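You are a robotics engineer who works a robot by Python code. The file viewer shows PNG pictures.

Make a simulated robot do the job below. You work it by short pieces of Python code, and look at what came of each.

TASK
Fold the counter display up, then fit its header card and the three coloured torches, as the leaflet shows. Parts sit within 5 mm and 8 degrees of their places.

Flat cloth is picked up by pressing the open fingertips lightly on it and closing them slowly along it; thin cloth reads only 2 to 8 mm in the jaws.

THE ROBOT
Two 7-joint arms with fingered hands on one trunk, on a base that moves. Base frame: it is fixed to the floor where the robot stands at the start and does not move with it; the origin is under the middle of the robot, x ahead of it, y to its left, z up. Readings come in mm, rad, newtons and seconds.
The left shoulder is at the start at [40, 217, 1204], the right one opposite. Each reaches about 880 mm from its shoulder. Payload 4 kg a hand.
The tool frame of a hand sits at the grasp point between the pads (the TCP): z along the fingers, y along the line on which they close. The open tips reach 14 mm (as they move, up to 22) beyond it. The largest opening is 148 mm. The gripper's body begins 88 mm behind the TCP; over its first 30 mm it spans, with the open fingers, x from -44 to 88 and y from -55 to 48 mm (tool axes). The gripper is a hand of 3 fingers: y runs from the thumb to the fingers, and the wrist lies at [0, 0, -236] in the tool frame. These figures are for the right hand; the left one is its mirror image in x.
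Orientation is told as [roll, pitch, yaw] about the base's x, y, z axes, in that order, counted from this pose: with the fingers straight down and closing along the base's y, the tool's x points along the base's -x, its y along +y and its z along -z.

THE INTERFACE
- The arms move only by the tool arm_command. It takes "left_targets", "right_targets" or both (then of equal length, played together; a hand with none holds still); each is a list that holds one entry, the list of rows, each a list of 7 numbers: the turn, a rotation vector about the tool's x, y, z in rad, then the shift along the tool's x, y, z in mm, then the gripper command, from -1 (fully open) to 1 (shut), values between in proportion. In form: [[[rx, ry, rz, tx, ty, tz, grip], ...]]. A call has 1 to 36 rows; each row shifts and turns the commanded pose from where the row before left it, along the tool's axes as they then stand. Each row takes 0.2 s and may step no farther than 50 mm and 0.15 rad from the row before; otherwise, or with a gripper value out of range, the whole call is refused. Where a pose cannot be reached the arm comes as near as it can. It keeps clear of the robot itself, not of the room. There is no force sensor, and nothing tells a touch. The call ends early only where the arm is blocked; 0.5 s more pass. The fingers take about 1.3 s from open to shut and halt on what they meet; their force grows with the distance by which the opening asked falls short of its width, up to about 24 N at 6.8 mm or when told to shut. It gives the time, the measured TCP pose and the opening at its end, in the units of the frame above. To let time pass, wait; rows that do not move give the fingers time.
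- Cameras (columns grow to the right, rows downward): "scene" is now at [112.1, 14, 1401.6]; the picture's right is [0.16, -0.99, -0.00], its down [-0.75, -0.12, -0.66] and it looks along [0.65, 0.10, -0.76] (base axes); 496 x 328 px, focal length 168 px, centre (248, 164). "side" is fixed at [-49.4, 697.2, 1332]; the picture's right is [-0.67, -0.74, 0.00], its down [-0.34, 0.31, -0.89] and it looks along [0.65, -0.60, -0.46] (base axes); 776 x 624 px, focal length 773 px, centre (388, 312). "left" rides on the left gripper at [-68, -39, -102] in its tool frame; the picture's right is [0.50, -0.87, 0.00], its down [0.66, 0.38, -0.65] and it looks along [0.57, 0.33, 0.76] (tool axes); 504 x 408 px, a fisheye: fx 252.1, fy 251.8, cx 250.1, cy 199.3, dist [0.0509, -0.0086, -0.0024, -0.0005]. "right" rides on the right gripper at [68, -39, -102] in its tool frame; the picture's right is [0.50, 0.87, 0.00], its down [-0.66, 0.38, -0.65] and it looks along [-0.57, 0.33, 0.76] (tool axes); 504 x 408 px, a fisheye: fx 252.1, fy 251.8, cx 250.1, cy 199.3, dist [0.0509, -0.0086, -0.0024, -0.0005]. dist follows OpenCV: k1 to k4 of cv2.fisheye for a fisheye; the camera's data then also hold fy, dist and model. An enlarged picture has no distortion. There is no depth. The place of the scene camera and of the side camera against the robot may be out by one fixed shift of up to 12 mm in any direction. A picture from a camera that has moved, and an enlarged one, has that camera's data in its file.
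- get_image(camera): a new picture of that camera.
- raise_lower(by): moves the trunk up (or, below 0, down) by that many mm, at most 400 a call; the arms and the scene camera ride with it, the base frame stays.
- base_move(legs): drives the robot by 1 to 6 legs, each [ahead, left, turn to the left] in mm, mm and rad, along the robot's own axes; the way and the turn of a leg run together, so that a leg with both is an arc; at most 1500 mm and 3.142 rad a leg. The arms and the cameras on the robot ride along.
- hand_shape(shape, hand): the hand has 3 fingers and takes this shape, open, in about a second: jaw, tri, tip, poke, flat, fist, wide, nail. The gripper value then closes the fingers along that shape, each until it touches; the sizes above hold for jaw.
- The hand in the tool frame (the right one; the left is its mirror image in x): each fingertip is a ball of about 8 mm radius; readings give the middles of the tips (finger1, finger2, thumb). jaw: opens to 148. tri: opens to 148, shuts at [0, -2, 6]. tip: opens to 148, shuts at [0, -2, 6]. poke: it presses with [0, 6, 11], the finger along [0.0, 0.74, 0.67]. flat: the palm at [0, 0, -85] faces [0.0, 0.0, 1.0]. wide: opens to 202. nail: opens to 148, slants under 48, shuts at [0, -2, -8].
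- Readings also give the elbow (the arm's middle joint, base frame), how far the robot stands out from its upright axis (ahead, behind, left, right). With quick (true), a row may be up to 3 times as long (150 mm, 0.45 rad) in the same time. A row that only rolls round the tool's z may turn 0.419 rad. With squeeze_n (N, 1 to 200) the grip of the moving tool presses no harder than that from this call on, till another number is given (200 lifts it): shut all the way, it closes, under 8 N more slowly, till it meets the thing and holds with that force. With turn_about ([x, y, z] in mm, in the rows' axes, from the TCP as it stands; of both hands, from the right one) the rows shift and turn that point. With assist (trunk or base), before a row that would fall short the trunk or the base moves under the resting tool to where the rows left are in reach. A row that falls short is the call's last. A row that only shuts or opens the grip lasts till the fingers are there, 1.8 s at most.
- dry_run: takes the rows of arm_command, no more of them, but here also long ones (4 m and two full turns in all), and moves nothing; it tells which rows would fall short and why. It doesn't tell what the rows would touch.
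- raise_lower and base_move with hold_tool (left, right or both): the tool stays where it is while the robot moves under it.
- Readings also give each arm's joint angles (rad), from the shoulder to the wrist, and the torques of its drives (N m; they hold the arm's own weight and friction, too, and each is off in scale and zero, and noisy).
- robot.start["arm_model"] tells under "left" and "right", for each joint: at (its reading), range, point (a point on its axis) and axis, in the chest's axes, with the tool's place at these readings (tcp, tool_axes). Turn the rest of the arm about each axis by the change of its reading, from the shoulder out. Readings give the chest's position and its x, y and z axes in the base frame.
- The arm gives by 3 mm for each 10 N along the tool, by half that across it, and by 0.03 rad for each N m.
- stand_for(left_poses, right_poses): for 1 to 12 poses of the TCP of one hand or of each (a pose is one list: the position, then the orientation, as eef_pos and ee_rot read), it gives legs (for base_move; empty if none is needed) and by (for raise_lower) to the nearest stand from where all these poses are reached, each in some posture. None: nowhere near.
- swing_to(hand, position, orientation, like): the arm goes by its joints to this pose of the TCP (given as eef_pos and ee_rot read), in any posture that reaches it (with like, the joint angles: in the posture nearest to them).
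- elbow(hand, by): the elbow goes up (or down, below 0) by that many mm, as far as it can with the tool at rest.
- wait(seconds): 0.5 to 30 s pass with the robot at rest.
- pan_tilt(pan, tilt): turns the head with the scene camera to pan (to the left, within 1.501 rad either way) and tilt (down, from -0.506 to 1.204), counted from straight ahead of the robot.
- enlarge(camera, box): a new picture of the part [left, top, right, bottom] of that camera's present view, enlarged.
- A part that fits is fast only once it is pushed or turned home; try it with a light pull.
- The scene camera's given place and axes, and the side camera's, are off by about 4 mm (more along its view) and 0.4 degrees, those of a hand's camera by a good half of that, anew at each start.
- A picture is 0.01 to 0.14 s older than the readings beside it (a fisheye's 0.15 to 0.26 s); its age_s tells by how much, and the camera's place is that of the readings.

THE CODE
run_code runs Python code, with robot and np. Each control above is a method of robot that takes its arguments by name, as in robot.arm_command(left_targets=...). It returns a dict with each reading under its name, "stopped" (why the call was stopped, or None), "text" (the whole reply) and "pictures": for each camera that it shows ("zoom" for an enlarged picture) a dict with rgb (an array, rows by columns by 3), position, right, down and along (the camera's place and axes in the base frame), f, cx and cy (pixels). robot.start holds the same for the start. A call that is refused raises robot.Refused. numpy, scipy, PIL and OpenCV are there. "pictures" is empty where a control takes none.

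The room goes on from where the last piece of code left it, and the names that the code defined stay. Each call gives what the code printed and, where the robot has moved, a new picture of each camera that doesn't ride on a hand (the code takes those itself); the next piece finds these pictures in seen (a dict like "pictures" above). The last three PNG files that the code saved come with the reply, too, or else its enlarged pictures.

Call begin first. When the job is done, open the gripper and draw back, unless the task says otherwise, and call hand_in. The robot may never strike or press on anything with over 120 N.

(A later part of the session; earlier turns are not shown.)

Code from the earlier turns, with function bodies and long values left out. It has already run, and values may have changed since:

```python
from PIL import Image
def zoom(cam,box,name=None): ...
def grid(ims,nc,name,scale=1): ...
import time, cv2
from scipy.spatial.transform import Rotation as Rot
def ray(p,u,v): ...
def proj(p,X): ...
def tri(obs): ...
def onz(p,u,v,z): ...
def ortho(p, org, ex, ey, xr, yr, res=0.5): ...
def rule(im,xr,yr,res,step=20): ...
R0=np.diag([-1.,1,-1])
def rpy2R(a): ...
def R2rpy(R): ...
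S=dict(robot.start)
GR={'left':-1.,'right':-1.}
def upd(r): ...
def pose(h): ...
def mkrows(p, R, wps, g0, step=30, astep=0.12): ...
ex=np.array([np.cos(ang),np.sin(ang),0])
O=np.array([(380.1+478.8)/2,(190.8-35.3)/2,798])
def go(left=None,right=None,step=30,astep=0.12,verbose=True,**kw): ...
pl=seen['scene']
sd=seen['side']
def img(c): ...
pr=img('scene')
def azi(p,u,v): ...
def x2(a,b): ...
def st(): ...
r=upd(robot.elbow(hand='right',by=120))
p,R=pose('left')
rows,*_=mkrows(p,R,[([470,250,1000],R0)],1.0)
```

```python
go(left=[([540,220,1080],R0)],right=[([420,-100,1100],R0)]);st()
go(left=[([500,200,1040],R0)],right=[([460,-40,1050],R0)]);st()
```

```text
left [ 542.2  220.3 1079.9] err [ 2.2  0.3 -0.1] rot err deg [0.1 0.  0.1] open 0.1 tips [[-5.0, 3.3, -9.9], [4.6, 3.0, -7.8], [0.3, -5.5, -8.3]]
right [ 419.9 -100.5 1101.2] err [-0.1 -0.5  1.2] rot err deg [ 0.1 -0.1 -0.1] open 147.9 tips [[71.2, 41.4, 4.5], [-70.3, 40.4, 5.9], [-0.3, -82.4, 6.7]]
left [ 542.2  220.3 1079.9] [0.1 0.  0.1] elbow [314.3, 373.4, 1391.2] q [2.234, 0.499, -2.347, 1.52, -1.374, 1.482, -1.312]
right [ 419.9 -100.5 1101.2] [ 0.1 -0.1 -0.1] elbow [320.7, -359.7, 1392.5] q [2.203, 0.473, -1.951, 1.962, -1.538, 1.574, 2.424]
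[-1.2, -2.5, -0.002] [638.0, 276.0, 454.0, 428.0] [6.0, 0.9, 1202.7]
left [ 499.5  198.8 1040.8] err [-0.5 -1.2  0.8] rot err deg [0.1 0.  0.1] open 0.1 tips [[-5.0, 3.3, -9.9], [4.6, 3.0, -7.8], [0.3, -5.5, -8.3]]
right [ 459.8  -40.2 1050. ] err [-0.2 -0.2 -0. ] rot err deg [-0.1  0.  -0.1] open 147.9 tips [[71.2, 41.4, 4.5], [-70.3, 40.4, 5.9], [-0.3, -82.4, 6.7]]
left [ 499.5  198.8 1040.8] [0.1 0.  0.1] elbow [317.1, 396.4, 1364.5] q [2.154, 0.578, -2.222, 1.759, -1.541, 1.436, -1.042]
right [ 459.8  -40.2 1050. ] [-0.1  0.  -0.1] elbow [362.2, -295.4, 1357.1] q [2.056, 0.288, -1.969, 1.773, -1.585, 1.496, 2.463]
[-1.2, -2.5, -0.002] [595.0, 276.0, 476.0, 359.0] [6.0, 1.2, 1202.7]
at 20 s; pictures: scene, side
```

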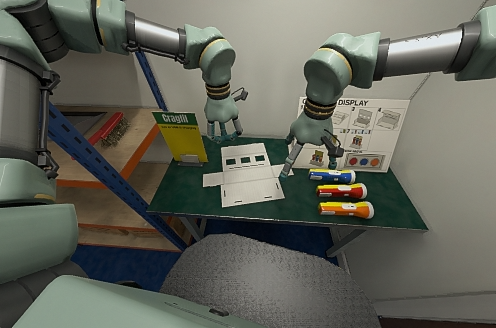

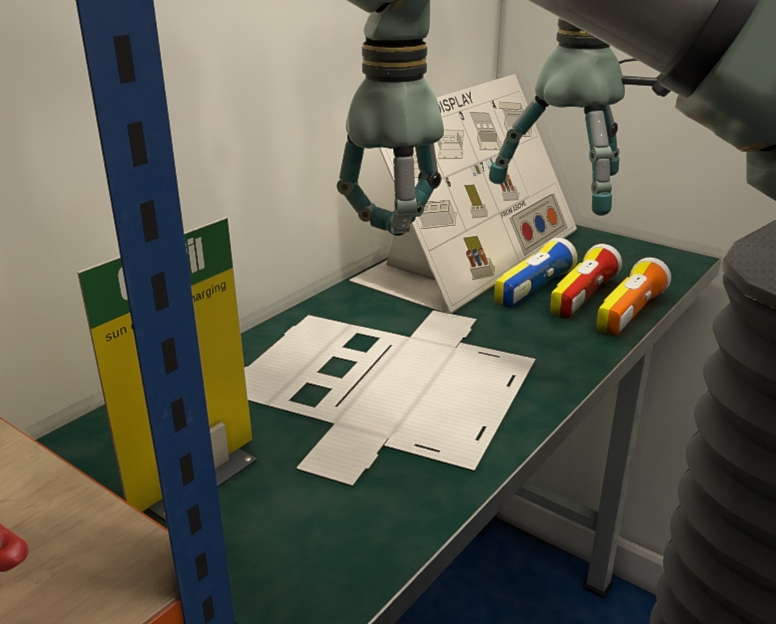

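```python
r=upd(robot.base_move(legs=[[0,-110,0]],hold_tool='both'));print(r['stopped']);st()
r=upd(robot.base_move(legs=[[0,0,0.33]],hold_tool='both'));print(r['stopped']);st()
r=upd(robot.pan_tilt(pan=0.1,tilt=0.9))
```

```text
None
left [ 500.7  199.1 1039.1] [0.  0.  0.1] elbow [271.9, 346.8, 1352.1] q [2.213, 0.785, -2.327, 1.717, -1.595, 1.503, -1.309]
right [ 459.8  -39.7 1049.9] [-0.1  0.  -0.2] elbow [372.9, -300.1, 1354.4] q [2.012, 0.007, -1.909, 1.524, -1.548, 1.534, 2.496]
[-2.1, -109.8, 0.001] [595.0, 276.0, 544.0, 277.0] [5.5, -107.2, 1203.6]
None
left [ 498.8  203.6 1041.2] [-0.3  0.2  0.9] elbow [241.4, 306.0, 1342.6] q [2.019, 0.333, -2.145, 1.356, -1.494, 1.532, -1.524]
right [ 458.6  -35.6 1049.4] [-0.3 -0.2  0.7] elbow [440.0, -307.0, 1361.8] q [2.072, 0.396, -1.99, 1.848, -1.611, 1.506, 2.752]
[0.8, -109.5, 0.338] [652.0, 276.0, 393.0, 402.0] [5.7, -107.7, 1203.6]
at 27 s; pictures: scene, side
```

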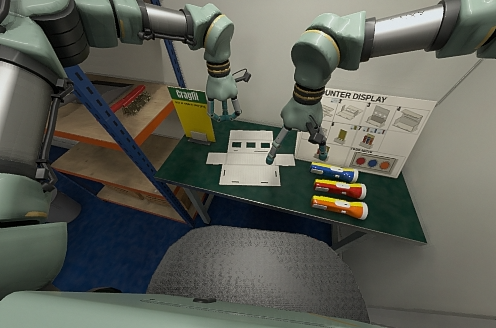

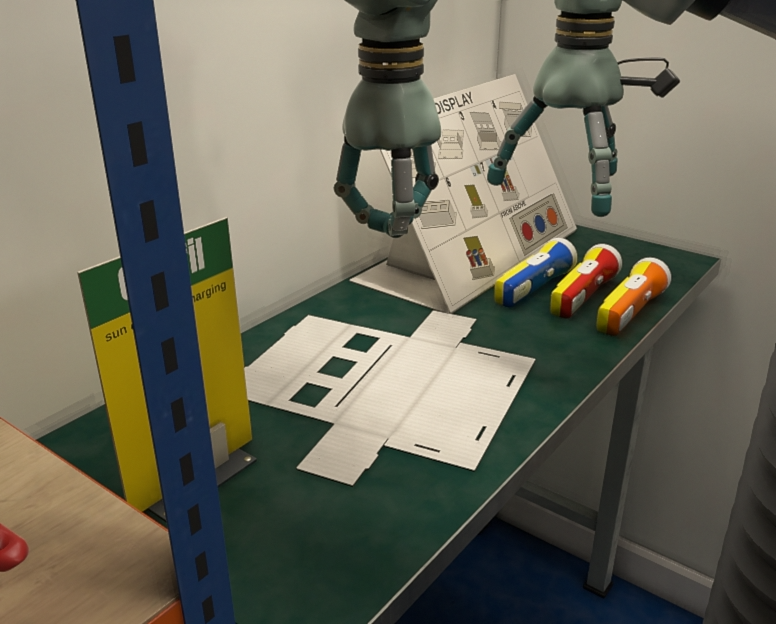

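```python
def Rz(d): return Rot.from_euler('z',d,degrees=True).as_matrix()
def Rax(ax,d): 
    ax=np.array(ax,float);return Rot.from_rotvec(ax/np.linalg.norm(ax)*np.radians(d)).as_matrix()
def look(cam,pts,name=None,pad=4):
    p=img(cam); uv=proj(p,pts); h,w=p['rgb'].shape[:2]
    b=[max(0,uv[:,0].min()-pad),max(0,uv[:,1].min()-pad),min(w,uv[:,0].max()+pad),min(h,uv[:,1].max()+pad)]
    b=[int(np.floor(b[0])),int(np.floor(b[1])),int(np.ceil(b[2])),int(np.ceil(b[3]))]
    z=zoom(cam,b,name); z['cam']=cam
    if cam in('left','right'): z['pose']=pose(cam)
    return z
BP=dict(o=O+104*ex,a=23.58)   # hinge centre on top surface, heading
def Bf(bp=None):
    bp=bp or BP; a=np.radians(bp['a'])
    return np.array([[np.sin(a),np.cos(a),0],[-np.cos(a),np.sin(a),0],[0,0,1.]])
def W(u,v,w,bp=None): 
    bp=bp or BP; return bp['o']+Bf(bp)@np.array([u,v,w],float)
def toB(X): return (np.array(X)-BP['o'])@Bf()
upd(robot.hand_shape(shape='jaw',hand='left'));GR['left']=-1
cal=[]
quads=[[(-125,-104),(0,70),(-125,70),(0,-104)],[(125,-104),(0,70),(125,70),(0,-104)],[(-110,70),(110,70),(-110,235),(110,235)],[(-200,0),(-200,70),(-100,0),(-100,70)],[(200,0),(200,70),(100,0),(100,70)]]
def shoot(cam):
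    out=[]
    for q in quads:
        try: out.append(look(cam,[W(u,v,0) for u,v in q]))
        except Exception as e_: print(cam,e_)
    return out
c1=shoot('left');c2=shoot('right');c3=shoot('side');c4=shoot('scene')
grid([c['rgb'] for c in c1+c2],5,'a.png',0.6)
```

```text
left -21 is not a number from 0 to 408
at 28 s; pictures: scene, side, a.png
```

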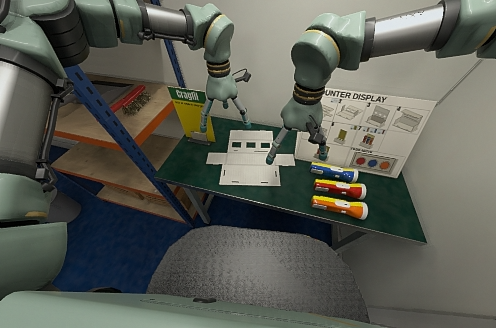

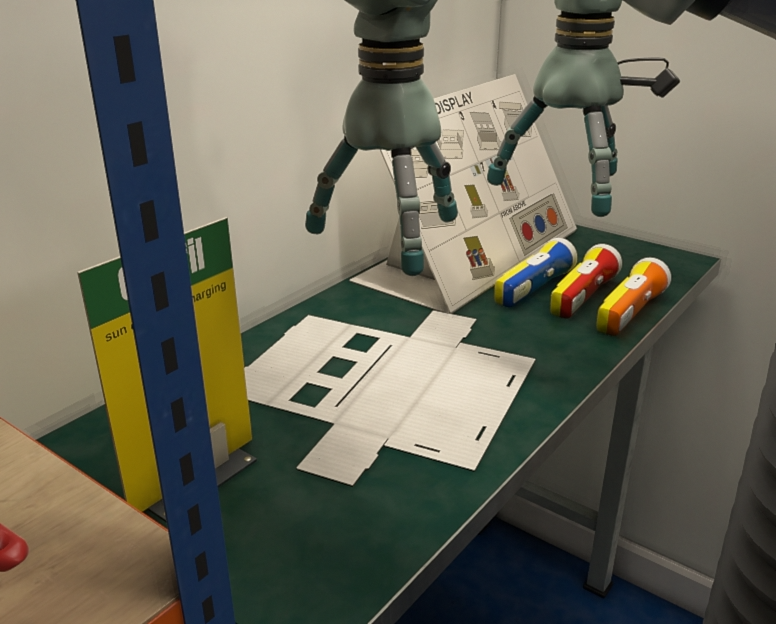

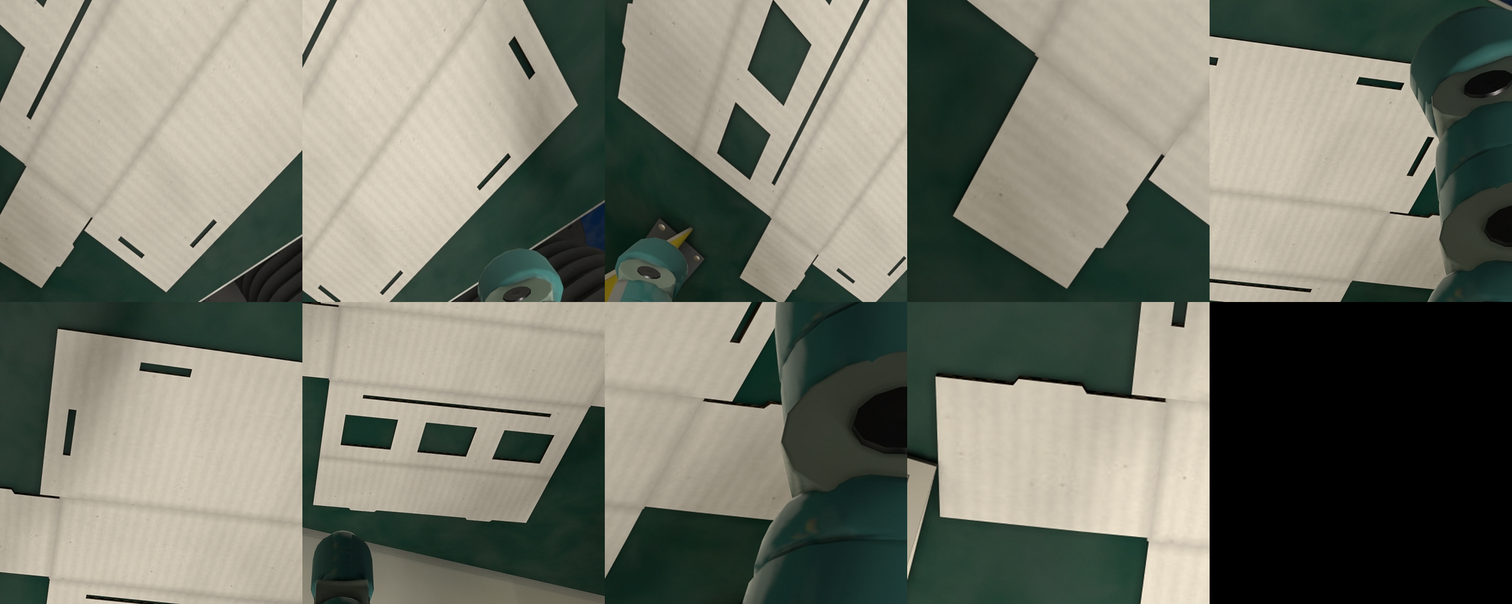

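```python
cal=c1+c2+c3+c4
for (lp,ly),(rp,ry) in [(([440,200,1000],80),([500,-50,1000],70)),(([440,210,960],170),([520,-40,1000],140))]:
    go(left=[(lp,Rz(ly)@R0)],right=[(rp,Rz(ry)@R0)]);st()
    robot.wait(seconds=0.5)
    cal+=shoot('left')+shoot('right')
grid([c['rgb'] for c in cal[19:]],7,'a.png',0.45)
```

```text
left [438.6 199.4 999.2] err [-1.4 -0.6 -0.8] rot err deg [-0.2  0.  -0.2] open 146.6 tips [[-71.2, 40.9, 6.2], [71.6, 41.7, 6.5], [-0.8, -82.4, 6.3]]
right [500.7 -50.4 999. ] err [ 0.7 -0.4 -1. ] rot err deg [-0.4  0.   0.1] open 147.9 tips [[71.2, 41.4, 4.5], [-70.3, 40.4, 5.9], [-0.3, -82.4, 6.7]]
left [438.6 199.4 999.2] [ 0.   0.2 79.8] elbow [212.7, 339.6, 1338.9] q [2.03, 0.452, -2.185, 1.686, -1.559, 1.361, 0.119]
right [500.7 -50.4 999. ] [-0.1  0.4 70.1] elbow [453.8, -311.7, 1327.2] q [1.977, 0.424, -2.065, 1.763, -1.66, 1.433, 1.466]
[0.8, -109.5, 0.338] [613.0, 276.0, 432.0, 416.0] [4.6, -109.5, 1203.6]
left [439.6 211.2 962.8] err [-0.4  1.2  2.8] rot err deg [-0.  -0.1 -0.1] open 146.6 tips [[-71.2, 40.9, 6.2], [71.6, 41.7, 6.5], [-0.8, -82.4, 6.3]]
right [ 520.3  -39.3 1000.7] err [0.3 0.7 0.7] rot err deg [ 0.2  0.  -0.3] open 147.9 tips [[71.2, 41.4, 4.5], [-70.3, 40.4, 5.9], [-0.3, -82.4, 6.7]]
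left [439.6 211.2 962.8] [  0.    0.1 169.9] elbow [219.9, 348.9, 1311.8] q [1.946, 0.468, -2.185, 1.672, -1.627, 1.323, 1.712]
right [ 520.3  -39.3 1000.7] [ -0.1  -0.1 139.7] elbow [453.8, -303.5, 1326.3] q [1.97, 0.394, -2.075, 1.667, -1.63, 1.433, 0.178]
[0.8, -109.5, 0.338] [610.0, 276.0, 438.0, 407.0] [4.9, -109.3, 1203.5]
at 36 s; pictures: scene, side, a.png
```

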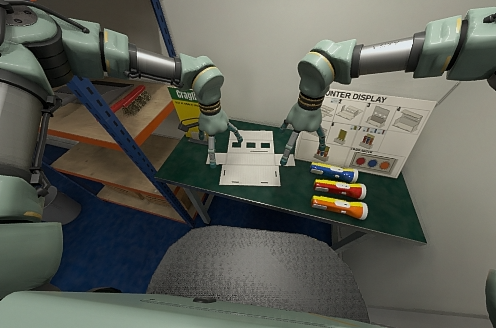

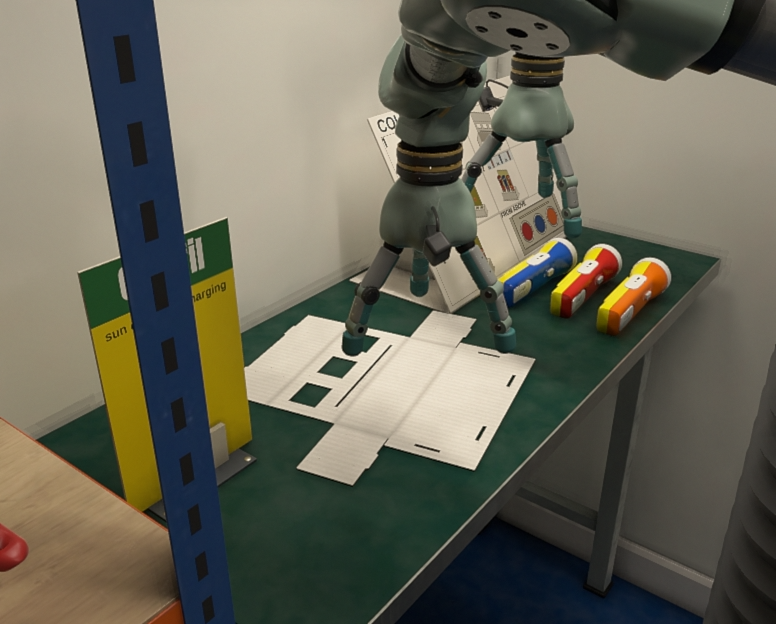

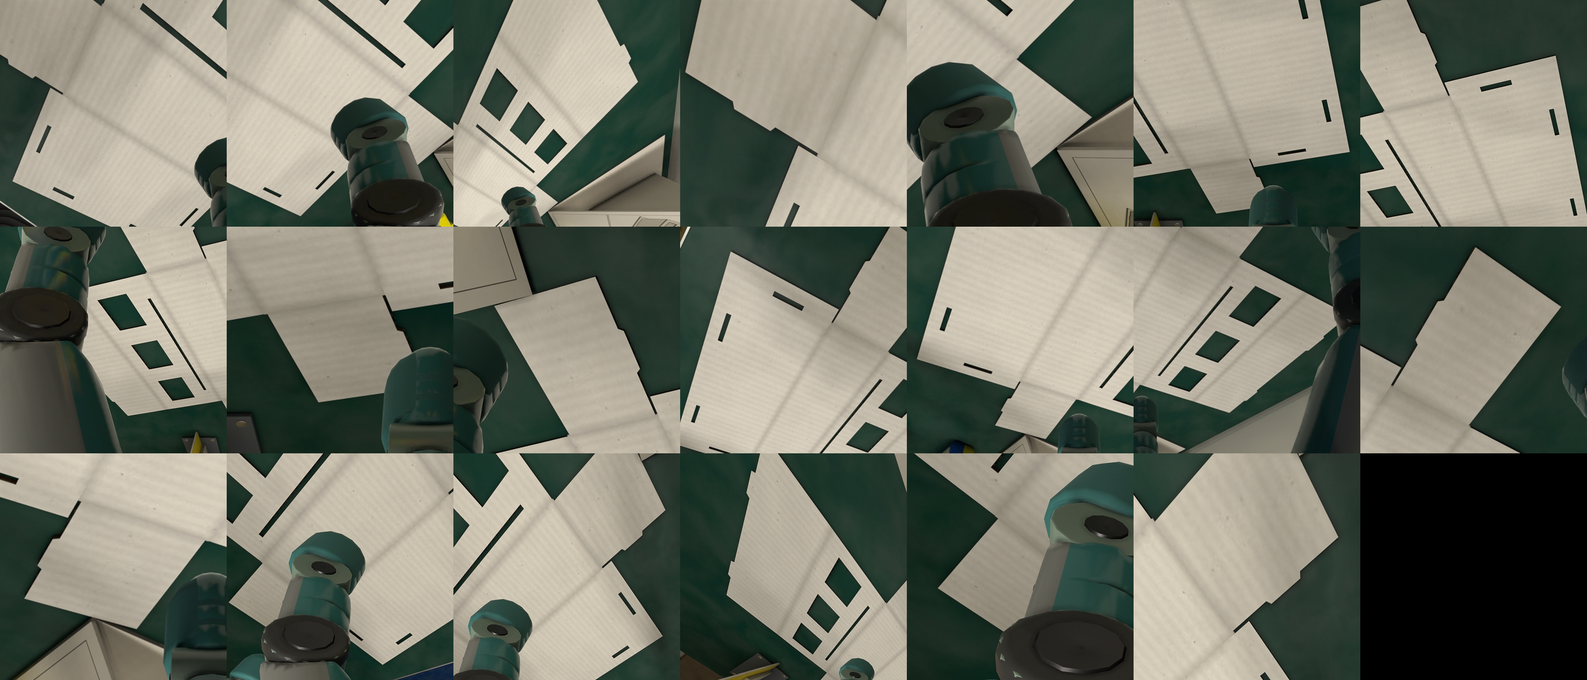

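```python
from scipy.optimize import least_squares
from scipy.ndimage import map_coordinates, gaussian_filter
G=dict(bw=124.5,bd=104,hw=110,H=70,D=90,F=69.5,wl=88.5,w0=1.5,w1=68.5,sv=45,sl=15,sw=2.25,fu=61,fv=90,hu=70,ha=22.5,h0=36,h1=73,cs=81,c0=12.3,c1=15.7,tl=3,tw=13)
def rect(x0,x1,y0,y1,hole=False):
    p=[(x0,y0),(x1,y0),(x1,y1),(x0,y1)]
    return p[::-1] if hole else p
def flat_edges(G):
    g=type('g',(),G);E=[]
    def poly(p,pan,skip=()):
        for i in range(len(p)):
            if i not in skip: E.append((p[i],p[(i+1)%len(p)],pan))
    poly(rect(-g.bw,g.bw,-g.bd,0),'base',(2,))
    for s in(-1,1):
        poly(rect(s*g.hw-g.sw,s*g.hw+g.sw,-g.sv-g.sl,-g.sv+g.sl,True),'base')
        poly(rect(s*g.fu-g.sl,s*g.fu+g.sl,-g.fv-g.sw,-g.fv+g.sw,True),'base')
    poly(rect(-g.hw,g.hw,g.H,g.H+g.D),'deck',(0,2))
    for s in(-1,0,1): poly(rect(s*g.hu-g.ha,s*g.hu+g.ha,g.H+g.h0,g.H+g.h1,True),'deck')
    poly(rect(-g.cs,g.cs,g.H+g.c0,g.H+g.c1,True),'deck')
    y=g.H+g.D+g.F
    poly(rect(-g.hw,g.hw,g.H+g.D,y),'front',(0,2))
    for a,b,yy in[(g.hw,g.fu+15,y),(g.fu+11,g.fu-11,y+g.tl),(g.fu-15,-g.fu+15,y),(-g.fu+11,-g.fu-11,y+g.tl),(-g.fu-15,-g.hw,y)]: E.append(((a,yy),(b,yy),'front'))
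    for s,n in((1,'wr'),(-1,'wl')):
        L=[((g.hw+15,g.w0),(g.hw+g.sv-15,g.w0)),((g.hw+g.sv-11,g.w0-g.tl),(g.hw+g.sv+11,g.w0-g.tl)),((g.hw+g.sv+15,g.w0),(g.hw+g.wl,g.w0)),((g.hw+g.wl,g.w0),(g.hw+g.wl,g.w1)),((g.hw+g.wl,g.w1),(g.hw,g.w1))]
        for a,b in L:
            a=(s*a[0],a[1]);b=(s*b[0],b[1])
            E.append((a,b,n) if s>0 else (b,a,n))
    return E
CC={c:np.zeros(6) for c in('left','right','side','scene')}
def corr(p,cc=None):
    cc=CC[p['cam']] if cc is None else cc
    A=np.stack([p['right'],p['down'],p['along']],1)
    U,_,Vt=np.linalg.svd(A);A=U@Vt
    q=dict(p);q['position']=p['position']+A@cc[:3];B=A@Rot.from_rotvec(cc[3:]/1000).as_matrix()
    q['right'],q['down'],q['along']=B.T
    return q
def samples(G,ns):
    pts=[];tg=[]
    for (a,b,_),n in zip(flat_edges(G),ns):
        a=np.array(a,float);b=np.array(b,float);t=(np.arange(n)+1)/(n+1)
        pts.append(a+t[:,None]*(b-a));tg.append(np.tile((b-a)/np.linalg.norm(b-a),(n,1)))
    return np.vstack(pts),np.vstack(tg)
NS=[max(1,int(np.linalg.norm(np.subtract(a,b))/6)) for a,b,_ in flat_edges(G)]
def W2(P2,bp): return bp['o']+np.c_[P2,np.zeros(len(P2))]@Bf(bp).T
def find_edges(p,X,Xn,rng_mm):
    # X pts, Xn pts moved 1mm outward, Xt unused
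    q=corr(p);uv=proj(q,X[0]);ut=proj(q,X[1])-uv;un=proj(q,Xn)-uv
    n=np.c_[ut[:,1],-ut[:,0]];n/=np.linalg.norm(n,axis=1)[:,None]
    sc=(n*un).sum(1);n*=np.sign(sc)[:,None];sc=np.abs(sc)
    gray=gaussian_filter(p['rgb'][...,0].astype(float),0.7);h,w=gray.shape
    idx=[];obs=[]
    front=((X[0]-q['position'])@q['along'])>20
    for i in range(len(uv)):
        if not front[i]: continue
        L=min(40,max(3,rng_mm*sc[i]));s=np.arange(-L,L+.01,0.25);pp=uv[i]+s[:,None]*n[i]
        if pp.min()<2 or pp[:,0].max()>w-2 or pp[:,1].max()>h-2: continue
        v=map_coordinates(gray,[pp[:,1]-.5,pp[:,0]-.5],order=1);d=-np.gradient(v);d=gaussian_filter(d,2);k=d.argmax()
        if k<5 or k>len(s)-6 or d[k]<3: continue
        if v[max(0,k-10)]<120 or v[min(len(v)-1,k+10)]>90: continue
        idx.append(i);obs.append(pp[k])
    idx=np.array(idx,int)
    return idx,np.array(obs).reshape(-1,2),n[idx],sc[idx]
gk=[k for k in G if k not in('tw',)]
def calib(rng,freeG):
    global BP,G
    P2,T2=samples(G,NS);N2=np.c_[T2[:,1],-T2[:,0]]
    data=[find_edges(p,(W2(P2,BP),W2(P2+T2,BP)),W2(P2+N2,BP),rng) for p in cal]
    cams=list(CC)
    x0=np.r_[BP['o'],BP['a'],np.concatenate([CC[c] for c in cams]),[G[k] for k in gk] if freeG else []]
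    def un(x):
        g=dict(G)
        if freeG: g.update(zip(gk,x[28:]))
        return dict(o=x[:3],a=x[3]),{c:x[4+6*i:10+6*i] for i,c in enumerate(cams)},g
    def f(x,per=False):
        bp,cc,g=un(x);X=W2(samples(g,NS)[0],bp);r=[]
        for p,(idx,obs,n,sc) in zip(cal,data):
            if len(idx): r.append(((proj(corr(p,cc[p['cam']]),X[idx])-obs)*n).sum(1)/sc)
            else: r.append(np.zeros(0))
        if per: return r
        pri=[cc[c]/(np.array([2.5,2.5,3,4,4,4]) if c in('left','right') else np.array([8,8,8,7,7,7]))*3 for c in cams]
        return np.concatenate(r+pri+([(x[28:]-x0[28:])*0.3] if freeG else []))
    s=least_squares(f,x0,loss='soft_l1',f_scale=0.5)
    BP,cc,G=un(s.x);CC.update(cc)
    print(BP,[ (len(r),round(float(np.median(np.abs(r))),2)) if len(r) else None for r in f(s.x,True)])
t0=time.time()
calib(8,False);calib(4,False);calib(2,True)
np.set_printoptions(precision=2)
print(CC,{k:round(float(v),2) for k,v in G.items()},time.time()-t0)
```

```text
{'o': array([522.5, 123.2, 802.8]), 'a': np.float64(23.43931233775946)} [(119, 0.24), (96, 0.26), (206, 0.2), (42, 0.62), (98, 0.29), (77, 0.35), (222, 0.29), (31, 0.6), (48, 0.81), (125, 0.26), (91, 0.28), (198, 0.33), (42, 0.26), (18, 0.28), (170, 0.14), (169, 0.18), (206, 0.36), (44, 0.3), (37, 0.33), (110, 0.47), (129, 0.39), (223, 0.64), (26, 0.44), (31, 0.08), (133, 0.25), (159, 0.7), (183, 0.79), (36, 0.12), (39, 0.65), (166, 0.24), (143, 0.15), (217, 0.3), (28, 0.48), (42, 0.6), (88, 0.14), (102, 0.17), (134, 0.34), (13, 0.73), (20, 0.93)]
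{'o': array([522.3, 123.2, 804.4]), 'a': np.float64(23.348614023811376)} [(125, 0.28), (101, 0.32), (212, 0.22), (44, 0.6), (98, 0.33), (82, 0.32), (221, 0.35), (34, 0.64), (49, 0.54), (181, 0.2), (158, 0.19), (211, 0.29), (44, 0.4), (38, 0.29), (174, 0.17), (167, 0.16), (207, 0.42), (44, 0.25), (37, 0.35), (121, 0.45), (131, 0.41), (222, 0.63), (29, 0.39), (31, 0.09), (145, 0.18), (178, 0.41), (193, 1.11), (37, 0.23), (40, 0.54), (191, 0.22), (144, 0.19), (218, 0.27), (44, 0.67), (43, 0.56), (136, 0.39), (154, 0.31), (219, 0.24), (31, 0.75), (32, 0.8)]
{'o': array([522.6, 123.2, 804.6]), 'a': np.float64(23.372396709992046)} [(128, 0.23), (103, 0.27), (213, 0.3), (45, 0.29), (96, 0.22), (89, 0.12), (221, 0.15), (35, 0.37), (49, 0.04), (187, 0.04), (160, 0.05), (212, 0.06), (45, 0.05), (39, 0.06), (174, 0.07), (167, 0.07), (207, 0.11), (44, 0.05), (37, 0.09), (123, 0.44), (134, 0.44), (223, 0.4), (31, 0.42), (34, 0.34), (137, 0.23), (129, 0.35), (121, 0.3), (37, 0.44), (41, 1.22), (197, 0.11), (146, 0.12), (218, 0.19), (46, 0.14), (43, 0.23), (139, 0.25), (158, 0.24), (223, 0.12), (32, 0.34), (33, 0.28)]
{'left': array([-0.77,  2.97, -1.55, -3.25, -1.06,  1.22]), 'right': array([ 1.8 ,  0.04, -5.53, -6.45,  1.12,  1.69]), 'side': array([-6.77,  0.03,  6.65,  2.62, -2.04,  1.17]), 'scene': array([ 1.31, -2.07,  3.78,  0.37, -3.42,  3.29])} {'bw': 124.51, 'bd': 104.29, 'hw': 110.45, 'H': 69.74, 'D': 90.32, 'F': 69.7, 'wl': 88.38, 'w0': 2.08, 'w1': 68.7, 'sv': 44.93, 'sl': 14.9, 'sw': 2.26, 'fu': 60.24, 'fv': 90.11, 'hu': 70.22, 'ha': 22.68, 'h0': 35.76, 'h1': 72.62, 'cs': 81.12, 'c0': 12.13, 'c1': 15.8, 'tl': 3.04, 'tw': 13.0} 8.02782654762268
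at 36 s; pictures: none, as the robot has not moved
```

```python
np.set_printoptions(precision=1)
def g_of(op): return 1-2*op/148
def tipsW(h):
    p,R=pose(h);return p+np.array(S[h+'_fingertips'])@R.T
go(left=[([420,260,960],Rz(203.4)@R0)],right=[(W(50,35,100),Rz(83.4)@R0,g_of(36))]);
go(right=[(W(50,35,30),Rz(83.4)@R0)]);st()
def nudge(h,d,n=1,g=None,**kw):
    p,R=pose(h); g=GR[h] if g is None else g;GR[h]=g
    r=upd(robot.arm_command(**{h+'_targets':[[[0,0,0,*map(float,R.T@np.array(d,float)/n),g]]*n]},**kw))
    if r['stopped']: print('STOPPED',r['stopped'])
    return r
for i in range(10):
    nudge('right',[0,0,-2])
    print(pose('right')[0],tipsW('right')[:,2],S['right_fingertips'],S['right_joint torques'])
```

```text
left [419.3 259.2 959.8] err [-0.7 -0.8 -0.2] rot err deg [ 0.  -0.2  0. ] open 146.6 tips [[-71.2, 40.9, 6.2], [71.6, 41.7, 6.5], [-0.8, -82.4, 6.3]]
right [572.4  91.  904.8] err [-2.1 -0.2  0.2] rot err deg [0.2 0.1 0.1] open 35.5 tips [[23.0, 13.8, 5.5], [-21.6, 13.1, 6.1], [-0.4, -26.1, 6.1]]
right [573.8  92.9 835.4] err [-0.7  1.7  0.8] rot err deg [-0.2  0.1  0. ] open 35.3 tips [[23.0, 13.8, 5.5], [-21.6, 13.1, 6.1], [-0.4, -26.1, 6.1]]
left [419.3 259.1 959.8] [   0.1    0.2 -156.6] elbow [187.3, 381.7, 1309.0] q [1.965, 0.588, -2.217, 1.71, -1.656, 1.328, 2.218]
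right [573.8  92.9 835.4] [ 0.1  0.2 83.4] elbow [433.9, -133.2, 1174.4] q [1.532, -0.068, -2.112, 0.791, -1.597, 1.381, 0.855]
[0.9, -109.5, 0.338] [675.0, 276.0, 481.0, 276.0] [5.3, -107.5, 1202.5]
[574.8  93.5 834. ] [828.6 827.8 827.9] [[23.0, 13.8, 5.5], [-21.6, 13.1, 6.1], [-0.4, -26.1, 6.1]] [20.37, -1.98, 4.33, -1.45, 0.03, -0.13, -0.03]
[575.3  91.3 830.9] [825.5 824.7 824.8] [[23.0, 13.8, 5.5], [-21.6, 13.1, 6.1], [-0.4, -26.1, 6.1]] [20.62, -1.5, 4.24, -1.75, 0.03, -0.12, 0.0]
[574.8  92.  828.5] [823.1 822.3 822.4] [[23.0, 13.8, 5.5], [-21.6, 13.1, 6.1], [-0.4, -26.1, 6.1]] [21.25, -1.49, 3.77, -1.26, 0.01, -0.16, 0.02]
[575.2  91.9 827.5] [822.1 821.3 821.4] [[23.0, 13.8, 5.5], [-21.6, 13.1, 6.1], [-0.4, -26.1, 6.1]] [20.95, -2.31, 4.02, -1.34, 0.01, -0.13, -0.04]
[575.6  92.6 825.9] [820.5 819.7 819.8] [[23.0, 13.8, 5.5], [-21.6, 13.1, 6.1], [-0.4, -26.1, 6.1]] [21.34, -1.35, 3.67, -1.29, -0.03, -0.15, -0.02]
[574.9  92.5 823.8] [818.4 817.6 817.7] [[23.0, 13.8, 5.5], [-21.6, 13.1, 6.1], [-0.4, -26.1, 6.1]] [19.98, -2.22, 3.86, -1.55, 0.06, -0.16, -0.04]
[575.7  92.9 822.1] [816.7 815.9 816. ] [[23.0, 13.8, 5.5], [-21.6, 13.1, 6.1], [-0.4, -26.1, 6.1]] [20.55, -2.37, 3.61, -1.67, 0.04, -0.04, -0.08]
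[577.   92.1 819.3] [813.9 813.1 813.2] [[23.0, 13.8, 5.5], [-21.6, 13.1, 6.1], [-0.4, -26.1, 6.1]] [20.54, -2.51, 3.93, -1.37, 0.17, 0.02, -0.08]
[576.6  92.4 818.4] [813.  812.2 812.3] [[23.0, 13.8, 5.5], [-21.6, 13.1, 6.1], [-0.4, -26.1, 6.1]] [19.13, -1.1, 3.36, -0.66, -0.05, -0.03, 0.03]
[576.4  92.7 817.9] [812.5 812.9 811.8] [[23.0, 13.8, 5.5], [-21.7, 12.7, 4.9], [-0.4, -26.1, 6.1]] [17.16, -2.18, 2.72, -0.61, -0.02, -0.05, -0.02]
at 47 s; pictures: scene, side
```

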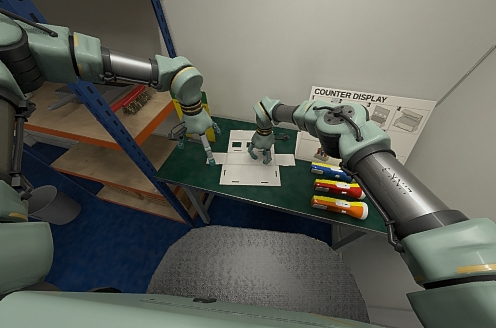

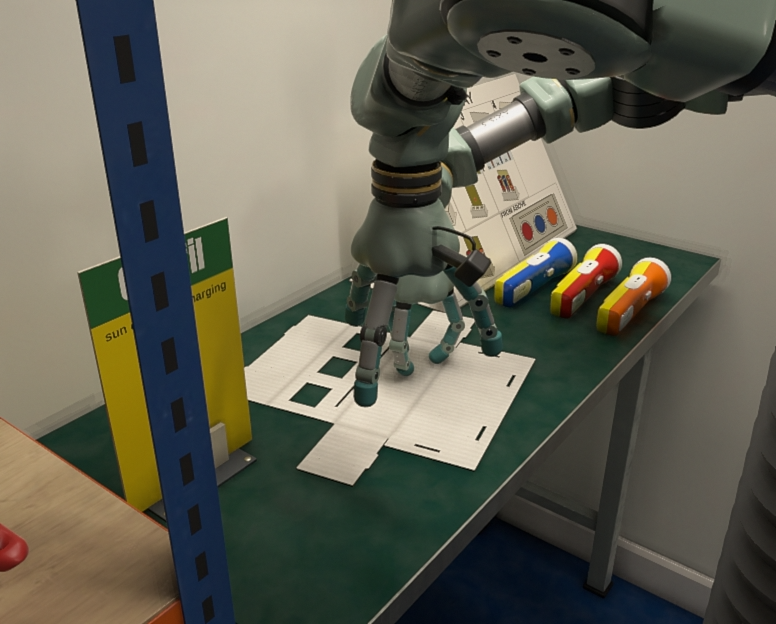

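```python
CMD={'left':pose('left'),'right':(pose('right')[0]-[0,0,2.5],pose('right')[1])}
def sync(*hs):
    for h in hs or('left','right'): CMD[h]=pose(h)
def mv(left=None,right=None,step=30,astep=0.12,verbose=True,**kw):
    rows={}
    for h,w in(('left',left),('right',right)):
        if w is None: continue
        rows[h]=mkrows(*CMD[h],w,GR[h],step,astep)
    n=max(len(v[0]) for v in rows.values())
    for h,v in rows.items():
        while len(v[0])<n: v[0].append([0,0,0,0,0,0,v[3]])
    ok=True
    for i in range(0,n,36):
        r=upd(robot.arm_command(**{h+'_targets':[v[0][i:i+36]] for h,v in rows.items()},**kw))
        for h,v in rows.items(): GR[h]=v[0][min(n,i+36)-1][6]
        if r['stopped']: print('STOPPED',r['stopped']);ok=False;break
    for h,v in rows.items():
        CMD[h]=(v[1],v[2]) if ok else pose(h)
        if verbose:
            p,R=pose(h)
            print(h[0].upper(),'B',toB(p),'err',(p-v[1])@Bf(),'rot',np.degrees(Rot.from_matrix(R@v[2].T).as_rotvec())@Bf(),'op',S[h+'_opening'],'tips',S[h+'_fingertips'],'elb',S[h+'_elbow'])
    if not ok: raise RuntimeError('stopped: '+str(r['stopped']))
    return r
def U(): return Bf()[:,0]
def V(): return Bf()[:,1]
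def tipsB(h): return toB(tipsW(h))
def Ryaw(d): return Rz(BP['a']+d)@R0
upd(robot.hand_shape(shape='nail',hand='left'));GR['left']=-1
mv(left=[(None,None,g_of(42))])
sync('left')
RL=Rax(V(),-6)@Ryaw(180)
print(Bf().T@RL)
th=np.array([0,-29.9,-8.4])
def at(Xw,R,off): return np.array(Xw)-R@np.array(off,float)
mv(left=[(at(W(-220,28,80),RL,th),RL)]);st()
mv(left=[(at(W(-220,28,20),RL,th),RL)]);st()
print(tipsB('left'))
a=look('side',[W(-260,0,0),W(-150,70,60),W(-150,0,0)],'a.png',10)
b=look('left',[W(-240,0,0),W(-170,70,30),W(-240,70,0),W(-170,0,0)],'b.png',10)
```

```text
L B [-165.8  -41.2  155.3] err [ 0.   0.  -0.1] rot [0. 0. 0.] op 40.1 tips [[-23.6, 14.3, -9.4], [22.8, 12.8, -8.7], [0.6, -29.0, -7.9]] elb [186.7, 379.4, 1307.2]
[[ 0.   1.   0.1]
 [ 1.  -0.  -0. ]
 [ 0.   0.1 -1. ]]
L B [-192.1   29.    71.2] err [-2.7  1.  -3.5] rot [-0.1 -0.   0. ] op 40.4 tips [[-25.4, 14.4, -7.6], [25.0, 13.7, -7.5], [0.6, -29.0, -7.9]] elb [212.0, 379.0, 1230.0]
left [473.  311.1 875.8] [   6.    -0.1 -156.6] elbow [212.0, 379.0, 1230.0] q [1.703, 0.565, -2.154, 1.306, -1.557, 1.229, 1.902]
right [576.7  92.9 818.4] [ 0.   0.1 83.4] elbow [428.8, -128.3, 1159.7] q [1.492, -0.082, -2.114, 0.738, -1.597, 1.363, 0.834]
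[0.8, -109.5, 0.338] [676.0, 276.0, 473.0, 276.0] [4.5, -108.6, 1203.3]
L B [-190.4   31.5   15.9] err [-1.   3.5  1.2] rot [-0.1 -0.   0. ] op 40.4 tips [[-25.4, 14.4, -7.6], [25.0, 13.7, -7.5], [0.6, -29.0, -7.9]] elb [218.0, 371.5, 1192.3]
left [476.  310.5 820.5] [   6.    -0.1 -156.6] elbow [218.0, 371.5, 1192.3] q [1.585, 0.536, -2.143, 1.23, -1.569, 1.147, 1.909]
right [576.8  92.8 818.5] [ 0.   0.2 83.4] elbow [428.8, -128.3, 1159.7] q [1.492, -0.082, -2.114, 0.737, -1.597, 1.365, 0.833]
[0.9, -109.5, 0.338] [676.0, 276.0, 463.0, 276.0] [4.6, -108.5, 1203.3]
[[-176.8    6.2   25. ]
 [-177.5   56.6   24.8]
 [-220.    32.1   20.7]]
at 54 s; pictures: scene, side, a.png, b.png
```

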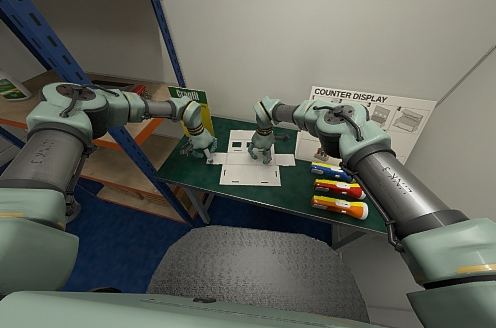

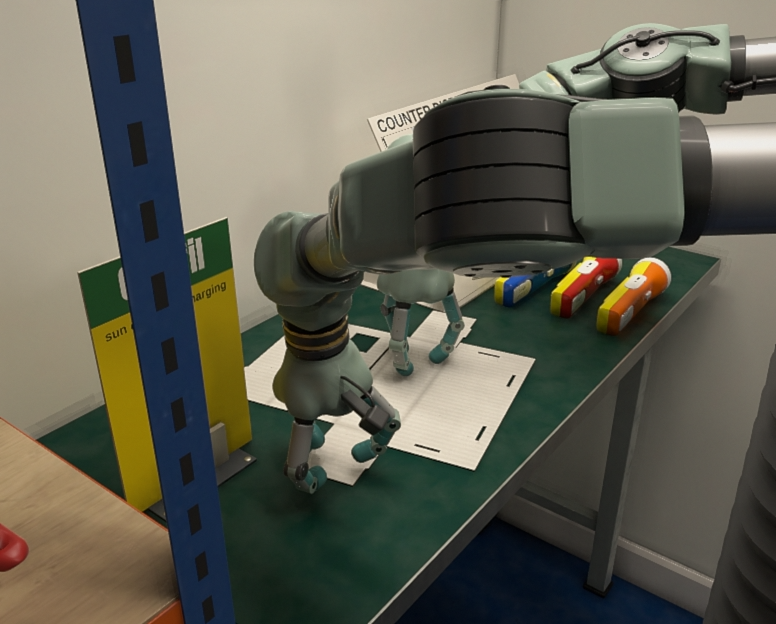

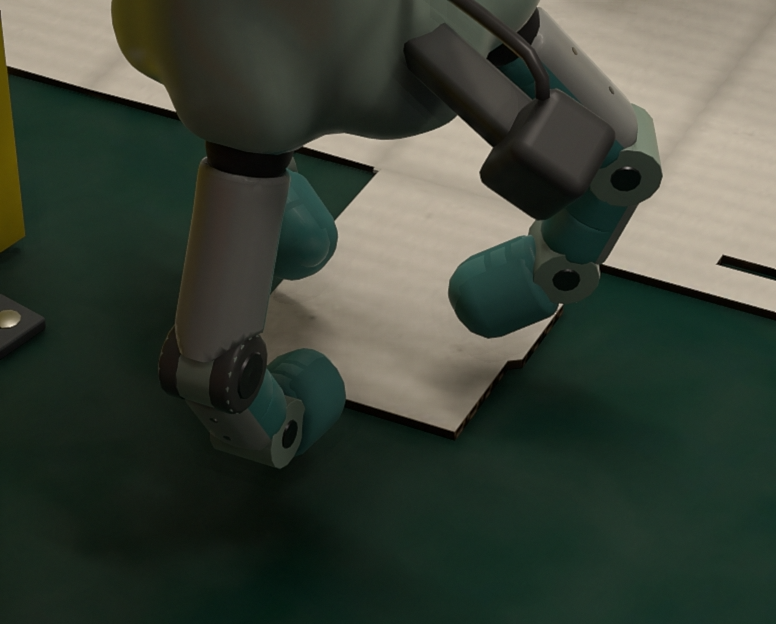

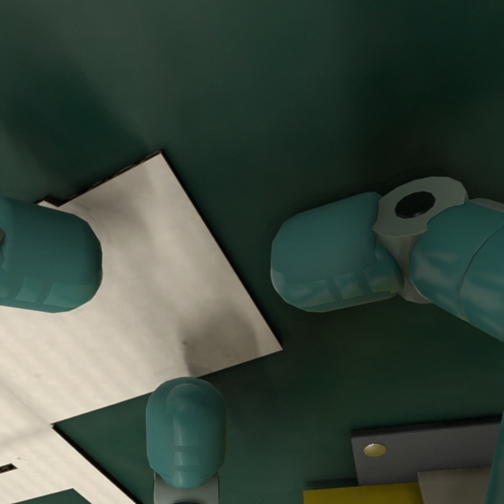

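```python
def dB(h,d,n=1,g=None,verbose=False,**kw):
    p,R=CMD[h]
    return mv(**{h:[(p+Bf()@np.array(d,float),R,g,n)]},verbose=verbose,**kw)
def rep(h):
    print('cmd',toB(CMD[h][0]),'B',toB(pose(h)[0]),'tipz',tipsB(h)[:,2],S[h+'_fingertips'],np.array(S[h+'_joint torques'])[:4])
dB('left',[0,0,-7]);rep('left')
for i in range(7):
    dB('left',[0,0,-1.5]);rep('left')
a=look('side',[W(-260,0,0),W(-150,70,60),W(-150,0,0)],'a.png',10)
b=look('left',[W(-240,0,0),W(-170,70,30),W(-240,70,0),W(-170,0,0)],'b.png',10)
```

```text
cmd [-189.4   28.     7.8] B [-189.9   28.7    6.3] tipz [15.4 15.2 11.1] [[-25.4, 14.4, -7.6], [25.0, 13.7, -7.5], [0.6, -29.0, -7.9]] [19.3 -0.1  6.2 -0.5]
cmd [-189.4   28.     6.3] B [-189.8   29.     4.8] tipz [13.9 13.7  9.6] [[-25.4, 14.4, -7.6], [25.0, 13.7, -7.5], [0.6, -29.0, -7.9]] [19.1  0.   6.3 -1.3]
cmd [-189.4   28.     4.8] B [-189.9   29.8    4.7] tipz [13.8 13.6  9.5] [[-25.4, 14.4, -7.6], [25.0, 13.7, -7.5], [0.6, -29.0, -7.9]] [19.1  0.1  6.4 -0.9]
cmd [-189.4   28.     3.3] B [-190.1   28.1    3.6] tipz [12.7 12.5  8.4] [[-25.4, 14.4, -7.6], [25.0, 13.7, -7.5], [0.6, -29.0, -7.9]] [19.2  0.9  6.2 -0.5]
cmd [-189.4   28.     1.8] B [-191.5   29.    -0.4] tipz [8.7 8.5 4.4] [[-25.4, 14.4, -7.6], [25.0, 13.7, -7.5], [0.6, -29.0, -7.9]] [19.  -0.   6.5 -1. ]
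cmd [-189.4   28.     0.3] B [-190.7   27.8   -0.8] tipz [8.3 8.1 4. ] [[-25.4, 14.4, -7.6], [25.0, 13.7, -7.5], [0.6, -29.0, -7.9]] [19.1  0.8  6.2 -0.7]
cmd [-189.4   28.    -1.2] B [-191.8   28.4   -2.9] tipz [6.2 6.  1.9] [[-25.4, 14.4, -7.6], [25.0, 13.7, -7.5], [0.6, -29.0, -7.9]] [18.6 -0.4  6.2 -0.9]
cmd [-189.4   28.    -2.7] B [-191.8   28.5   -3.1] tipz [6.  5.7 2.9] [[-25.4, 14.4, -7.6], [25.0, 13.7, -7.5], [0.5, -28.3, -8.9]] [17.8 -0.5  6.  -0.9]
at 59 s; pictures: scene, side, a.png, b.png
```

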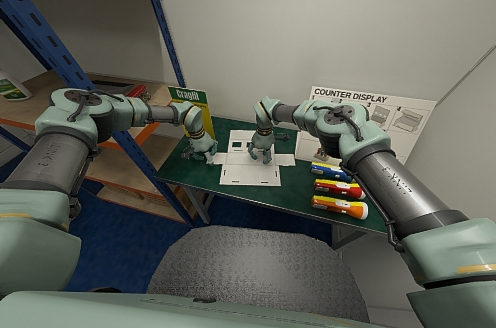

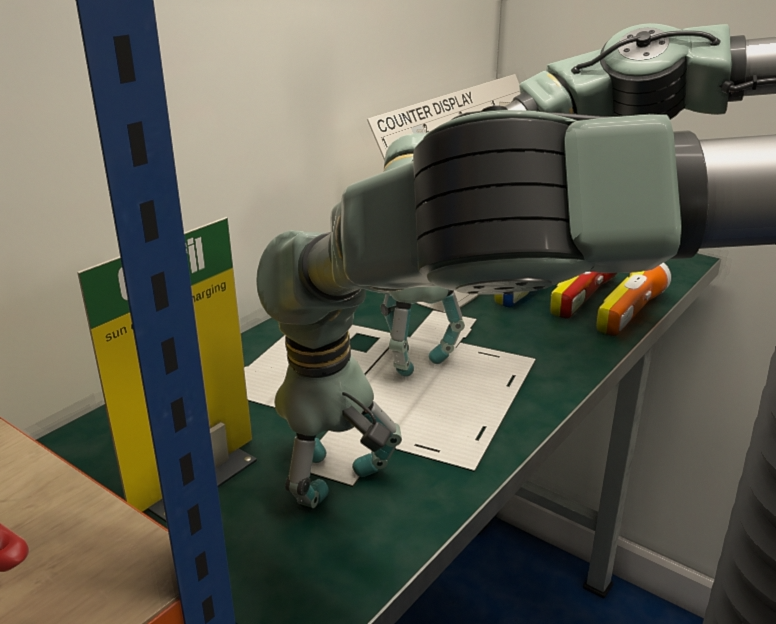

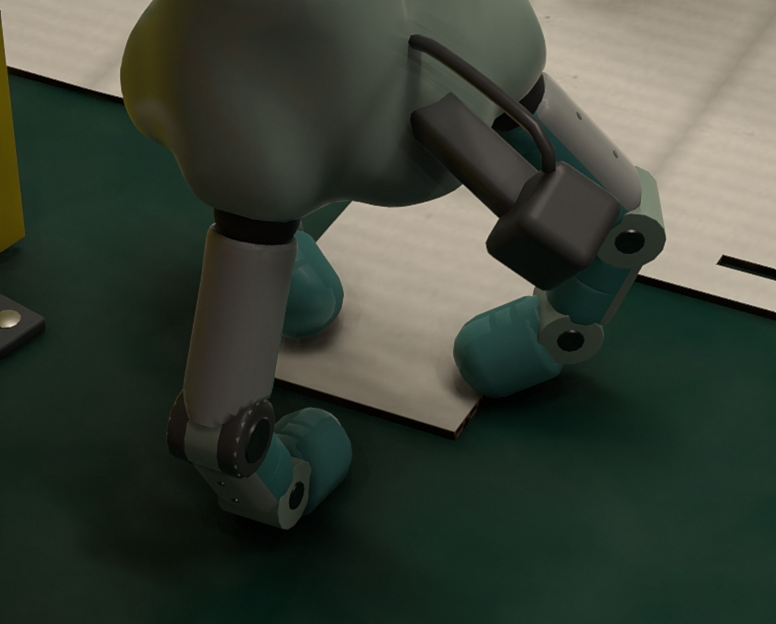

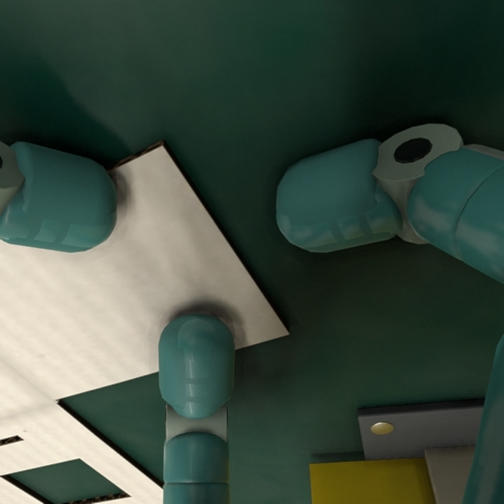

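```python
RL=Rax(V(),-11)@Ryaw(180)
th=np.array([0.6,-29.0,-7.9])
mv(left=[(at(W(-215,33,6),RL,th),RL)]);rep('left')
mv(left=[(at(W(-215,33,2),RL,th),RL)]);rep('left')
ims=[]
for i in range(4):
    dB('left',[5,0,0],2);rep('left');print(tipsB('left')[2])
    ims.append(look('side',[W(-240,0,0),W(-150,70,30),W(-150,0,0)],None,10)['rgb'])
grid(ims,2,'a.png',0.8)
b=look('left',[W(-240,0,0),W(-170,70,30),W(-240,70,0),W(-170,0,0)],'b.png',10)
```

```text
L B [-188.7   32.9    2.7] err [-3.7  0.5 -1. ] rot [-0.1  0.1  0.3] op 41.5 tips [[-25.4, 14.4, -7.6], [25.0, 13.7, -7.5], [-0.1, -29.9, -8.3]] elb [212.4, 378.3, 1173.0]
cmd [-185.    32.4    3.8] B [-188.7   32.9    2.7] tipz [13.  12.6  5.2] [[-25.4, 14.4, -7.6], [25.0, 13.7, -7.5], [-0.1, -29.9, -8.3]] [19.4  0.1  6.6 -0.9]
L B [-188.    33.1    0.5] err [-3.   0.7  0.8] rot [-0.1  0.2  0.3] op 41.5 tips [[-25.4, 14.4, -7.6], [25.0, 13.7, -7.5], [0.3, -29.3, -8.0]] elb [211.5, 376.0, 1174.6]
cmd [-185.    32.4   -0.2] B [-188.    33.1    0.5] tipz [10.8 10.4  2.9] [[-25.4, 14.4, -7.6], [25.0, 13.7, -7.5], [0.3, -29.3, -8.0]] [17.7  0.2  5.9  0.1]
cmd [-180.    32.4   -0.2] B [-181.2   32.    -0.7] tipz [9.5 9.2 3.1] [[-25.4, 14.4, -7.6], [25.0, 13.7, -7.5], [-0.3, -29.2, -9.4]] [17.8 -0.5  5.9  0.2]
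[-211.7   31.7    3.1]
cmd [-175.    32.4   -0.2] B [-178.    33.     1.2] tipz [11.4 11.1  3.5] [[-25.4, 14.4, -7.6], [25.0, 13.7, -7.5], [0.3, -29.4, -7.9]] [16.8 -0.7  5.8  0. ]
[-208.3   33.2    3.5]
cmd [-170.    32.4   -0.2] B [-172.9   33.7    1.5] tipz [11.6 11.4  3.9] [[-25.4, 14.4, -7.6], [25.0, 13.7, -7.5], [0.1, -30.0, -8.0]] [17.2 -2.5  6.5  0.2]
[-203.8   33.6    3.9]
cmd [-165.    32.4   -0.2] B [-171.8   34.3    0.1] tipz [10.3  9.9  2.7] [[-25.4, 14.4, -7.6], [25.0, 13.7, -7.5], [-0.4, -30.4, -8.1]] [16.2 -4.9  7.7  1.3]
[-203.2   33.7    2.7]
at 64 s; pictures: scene, side, a.png, b.png
```

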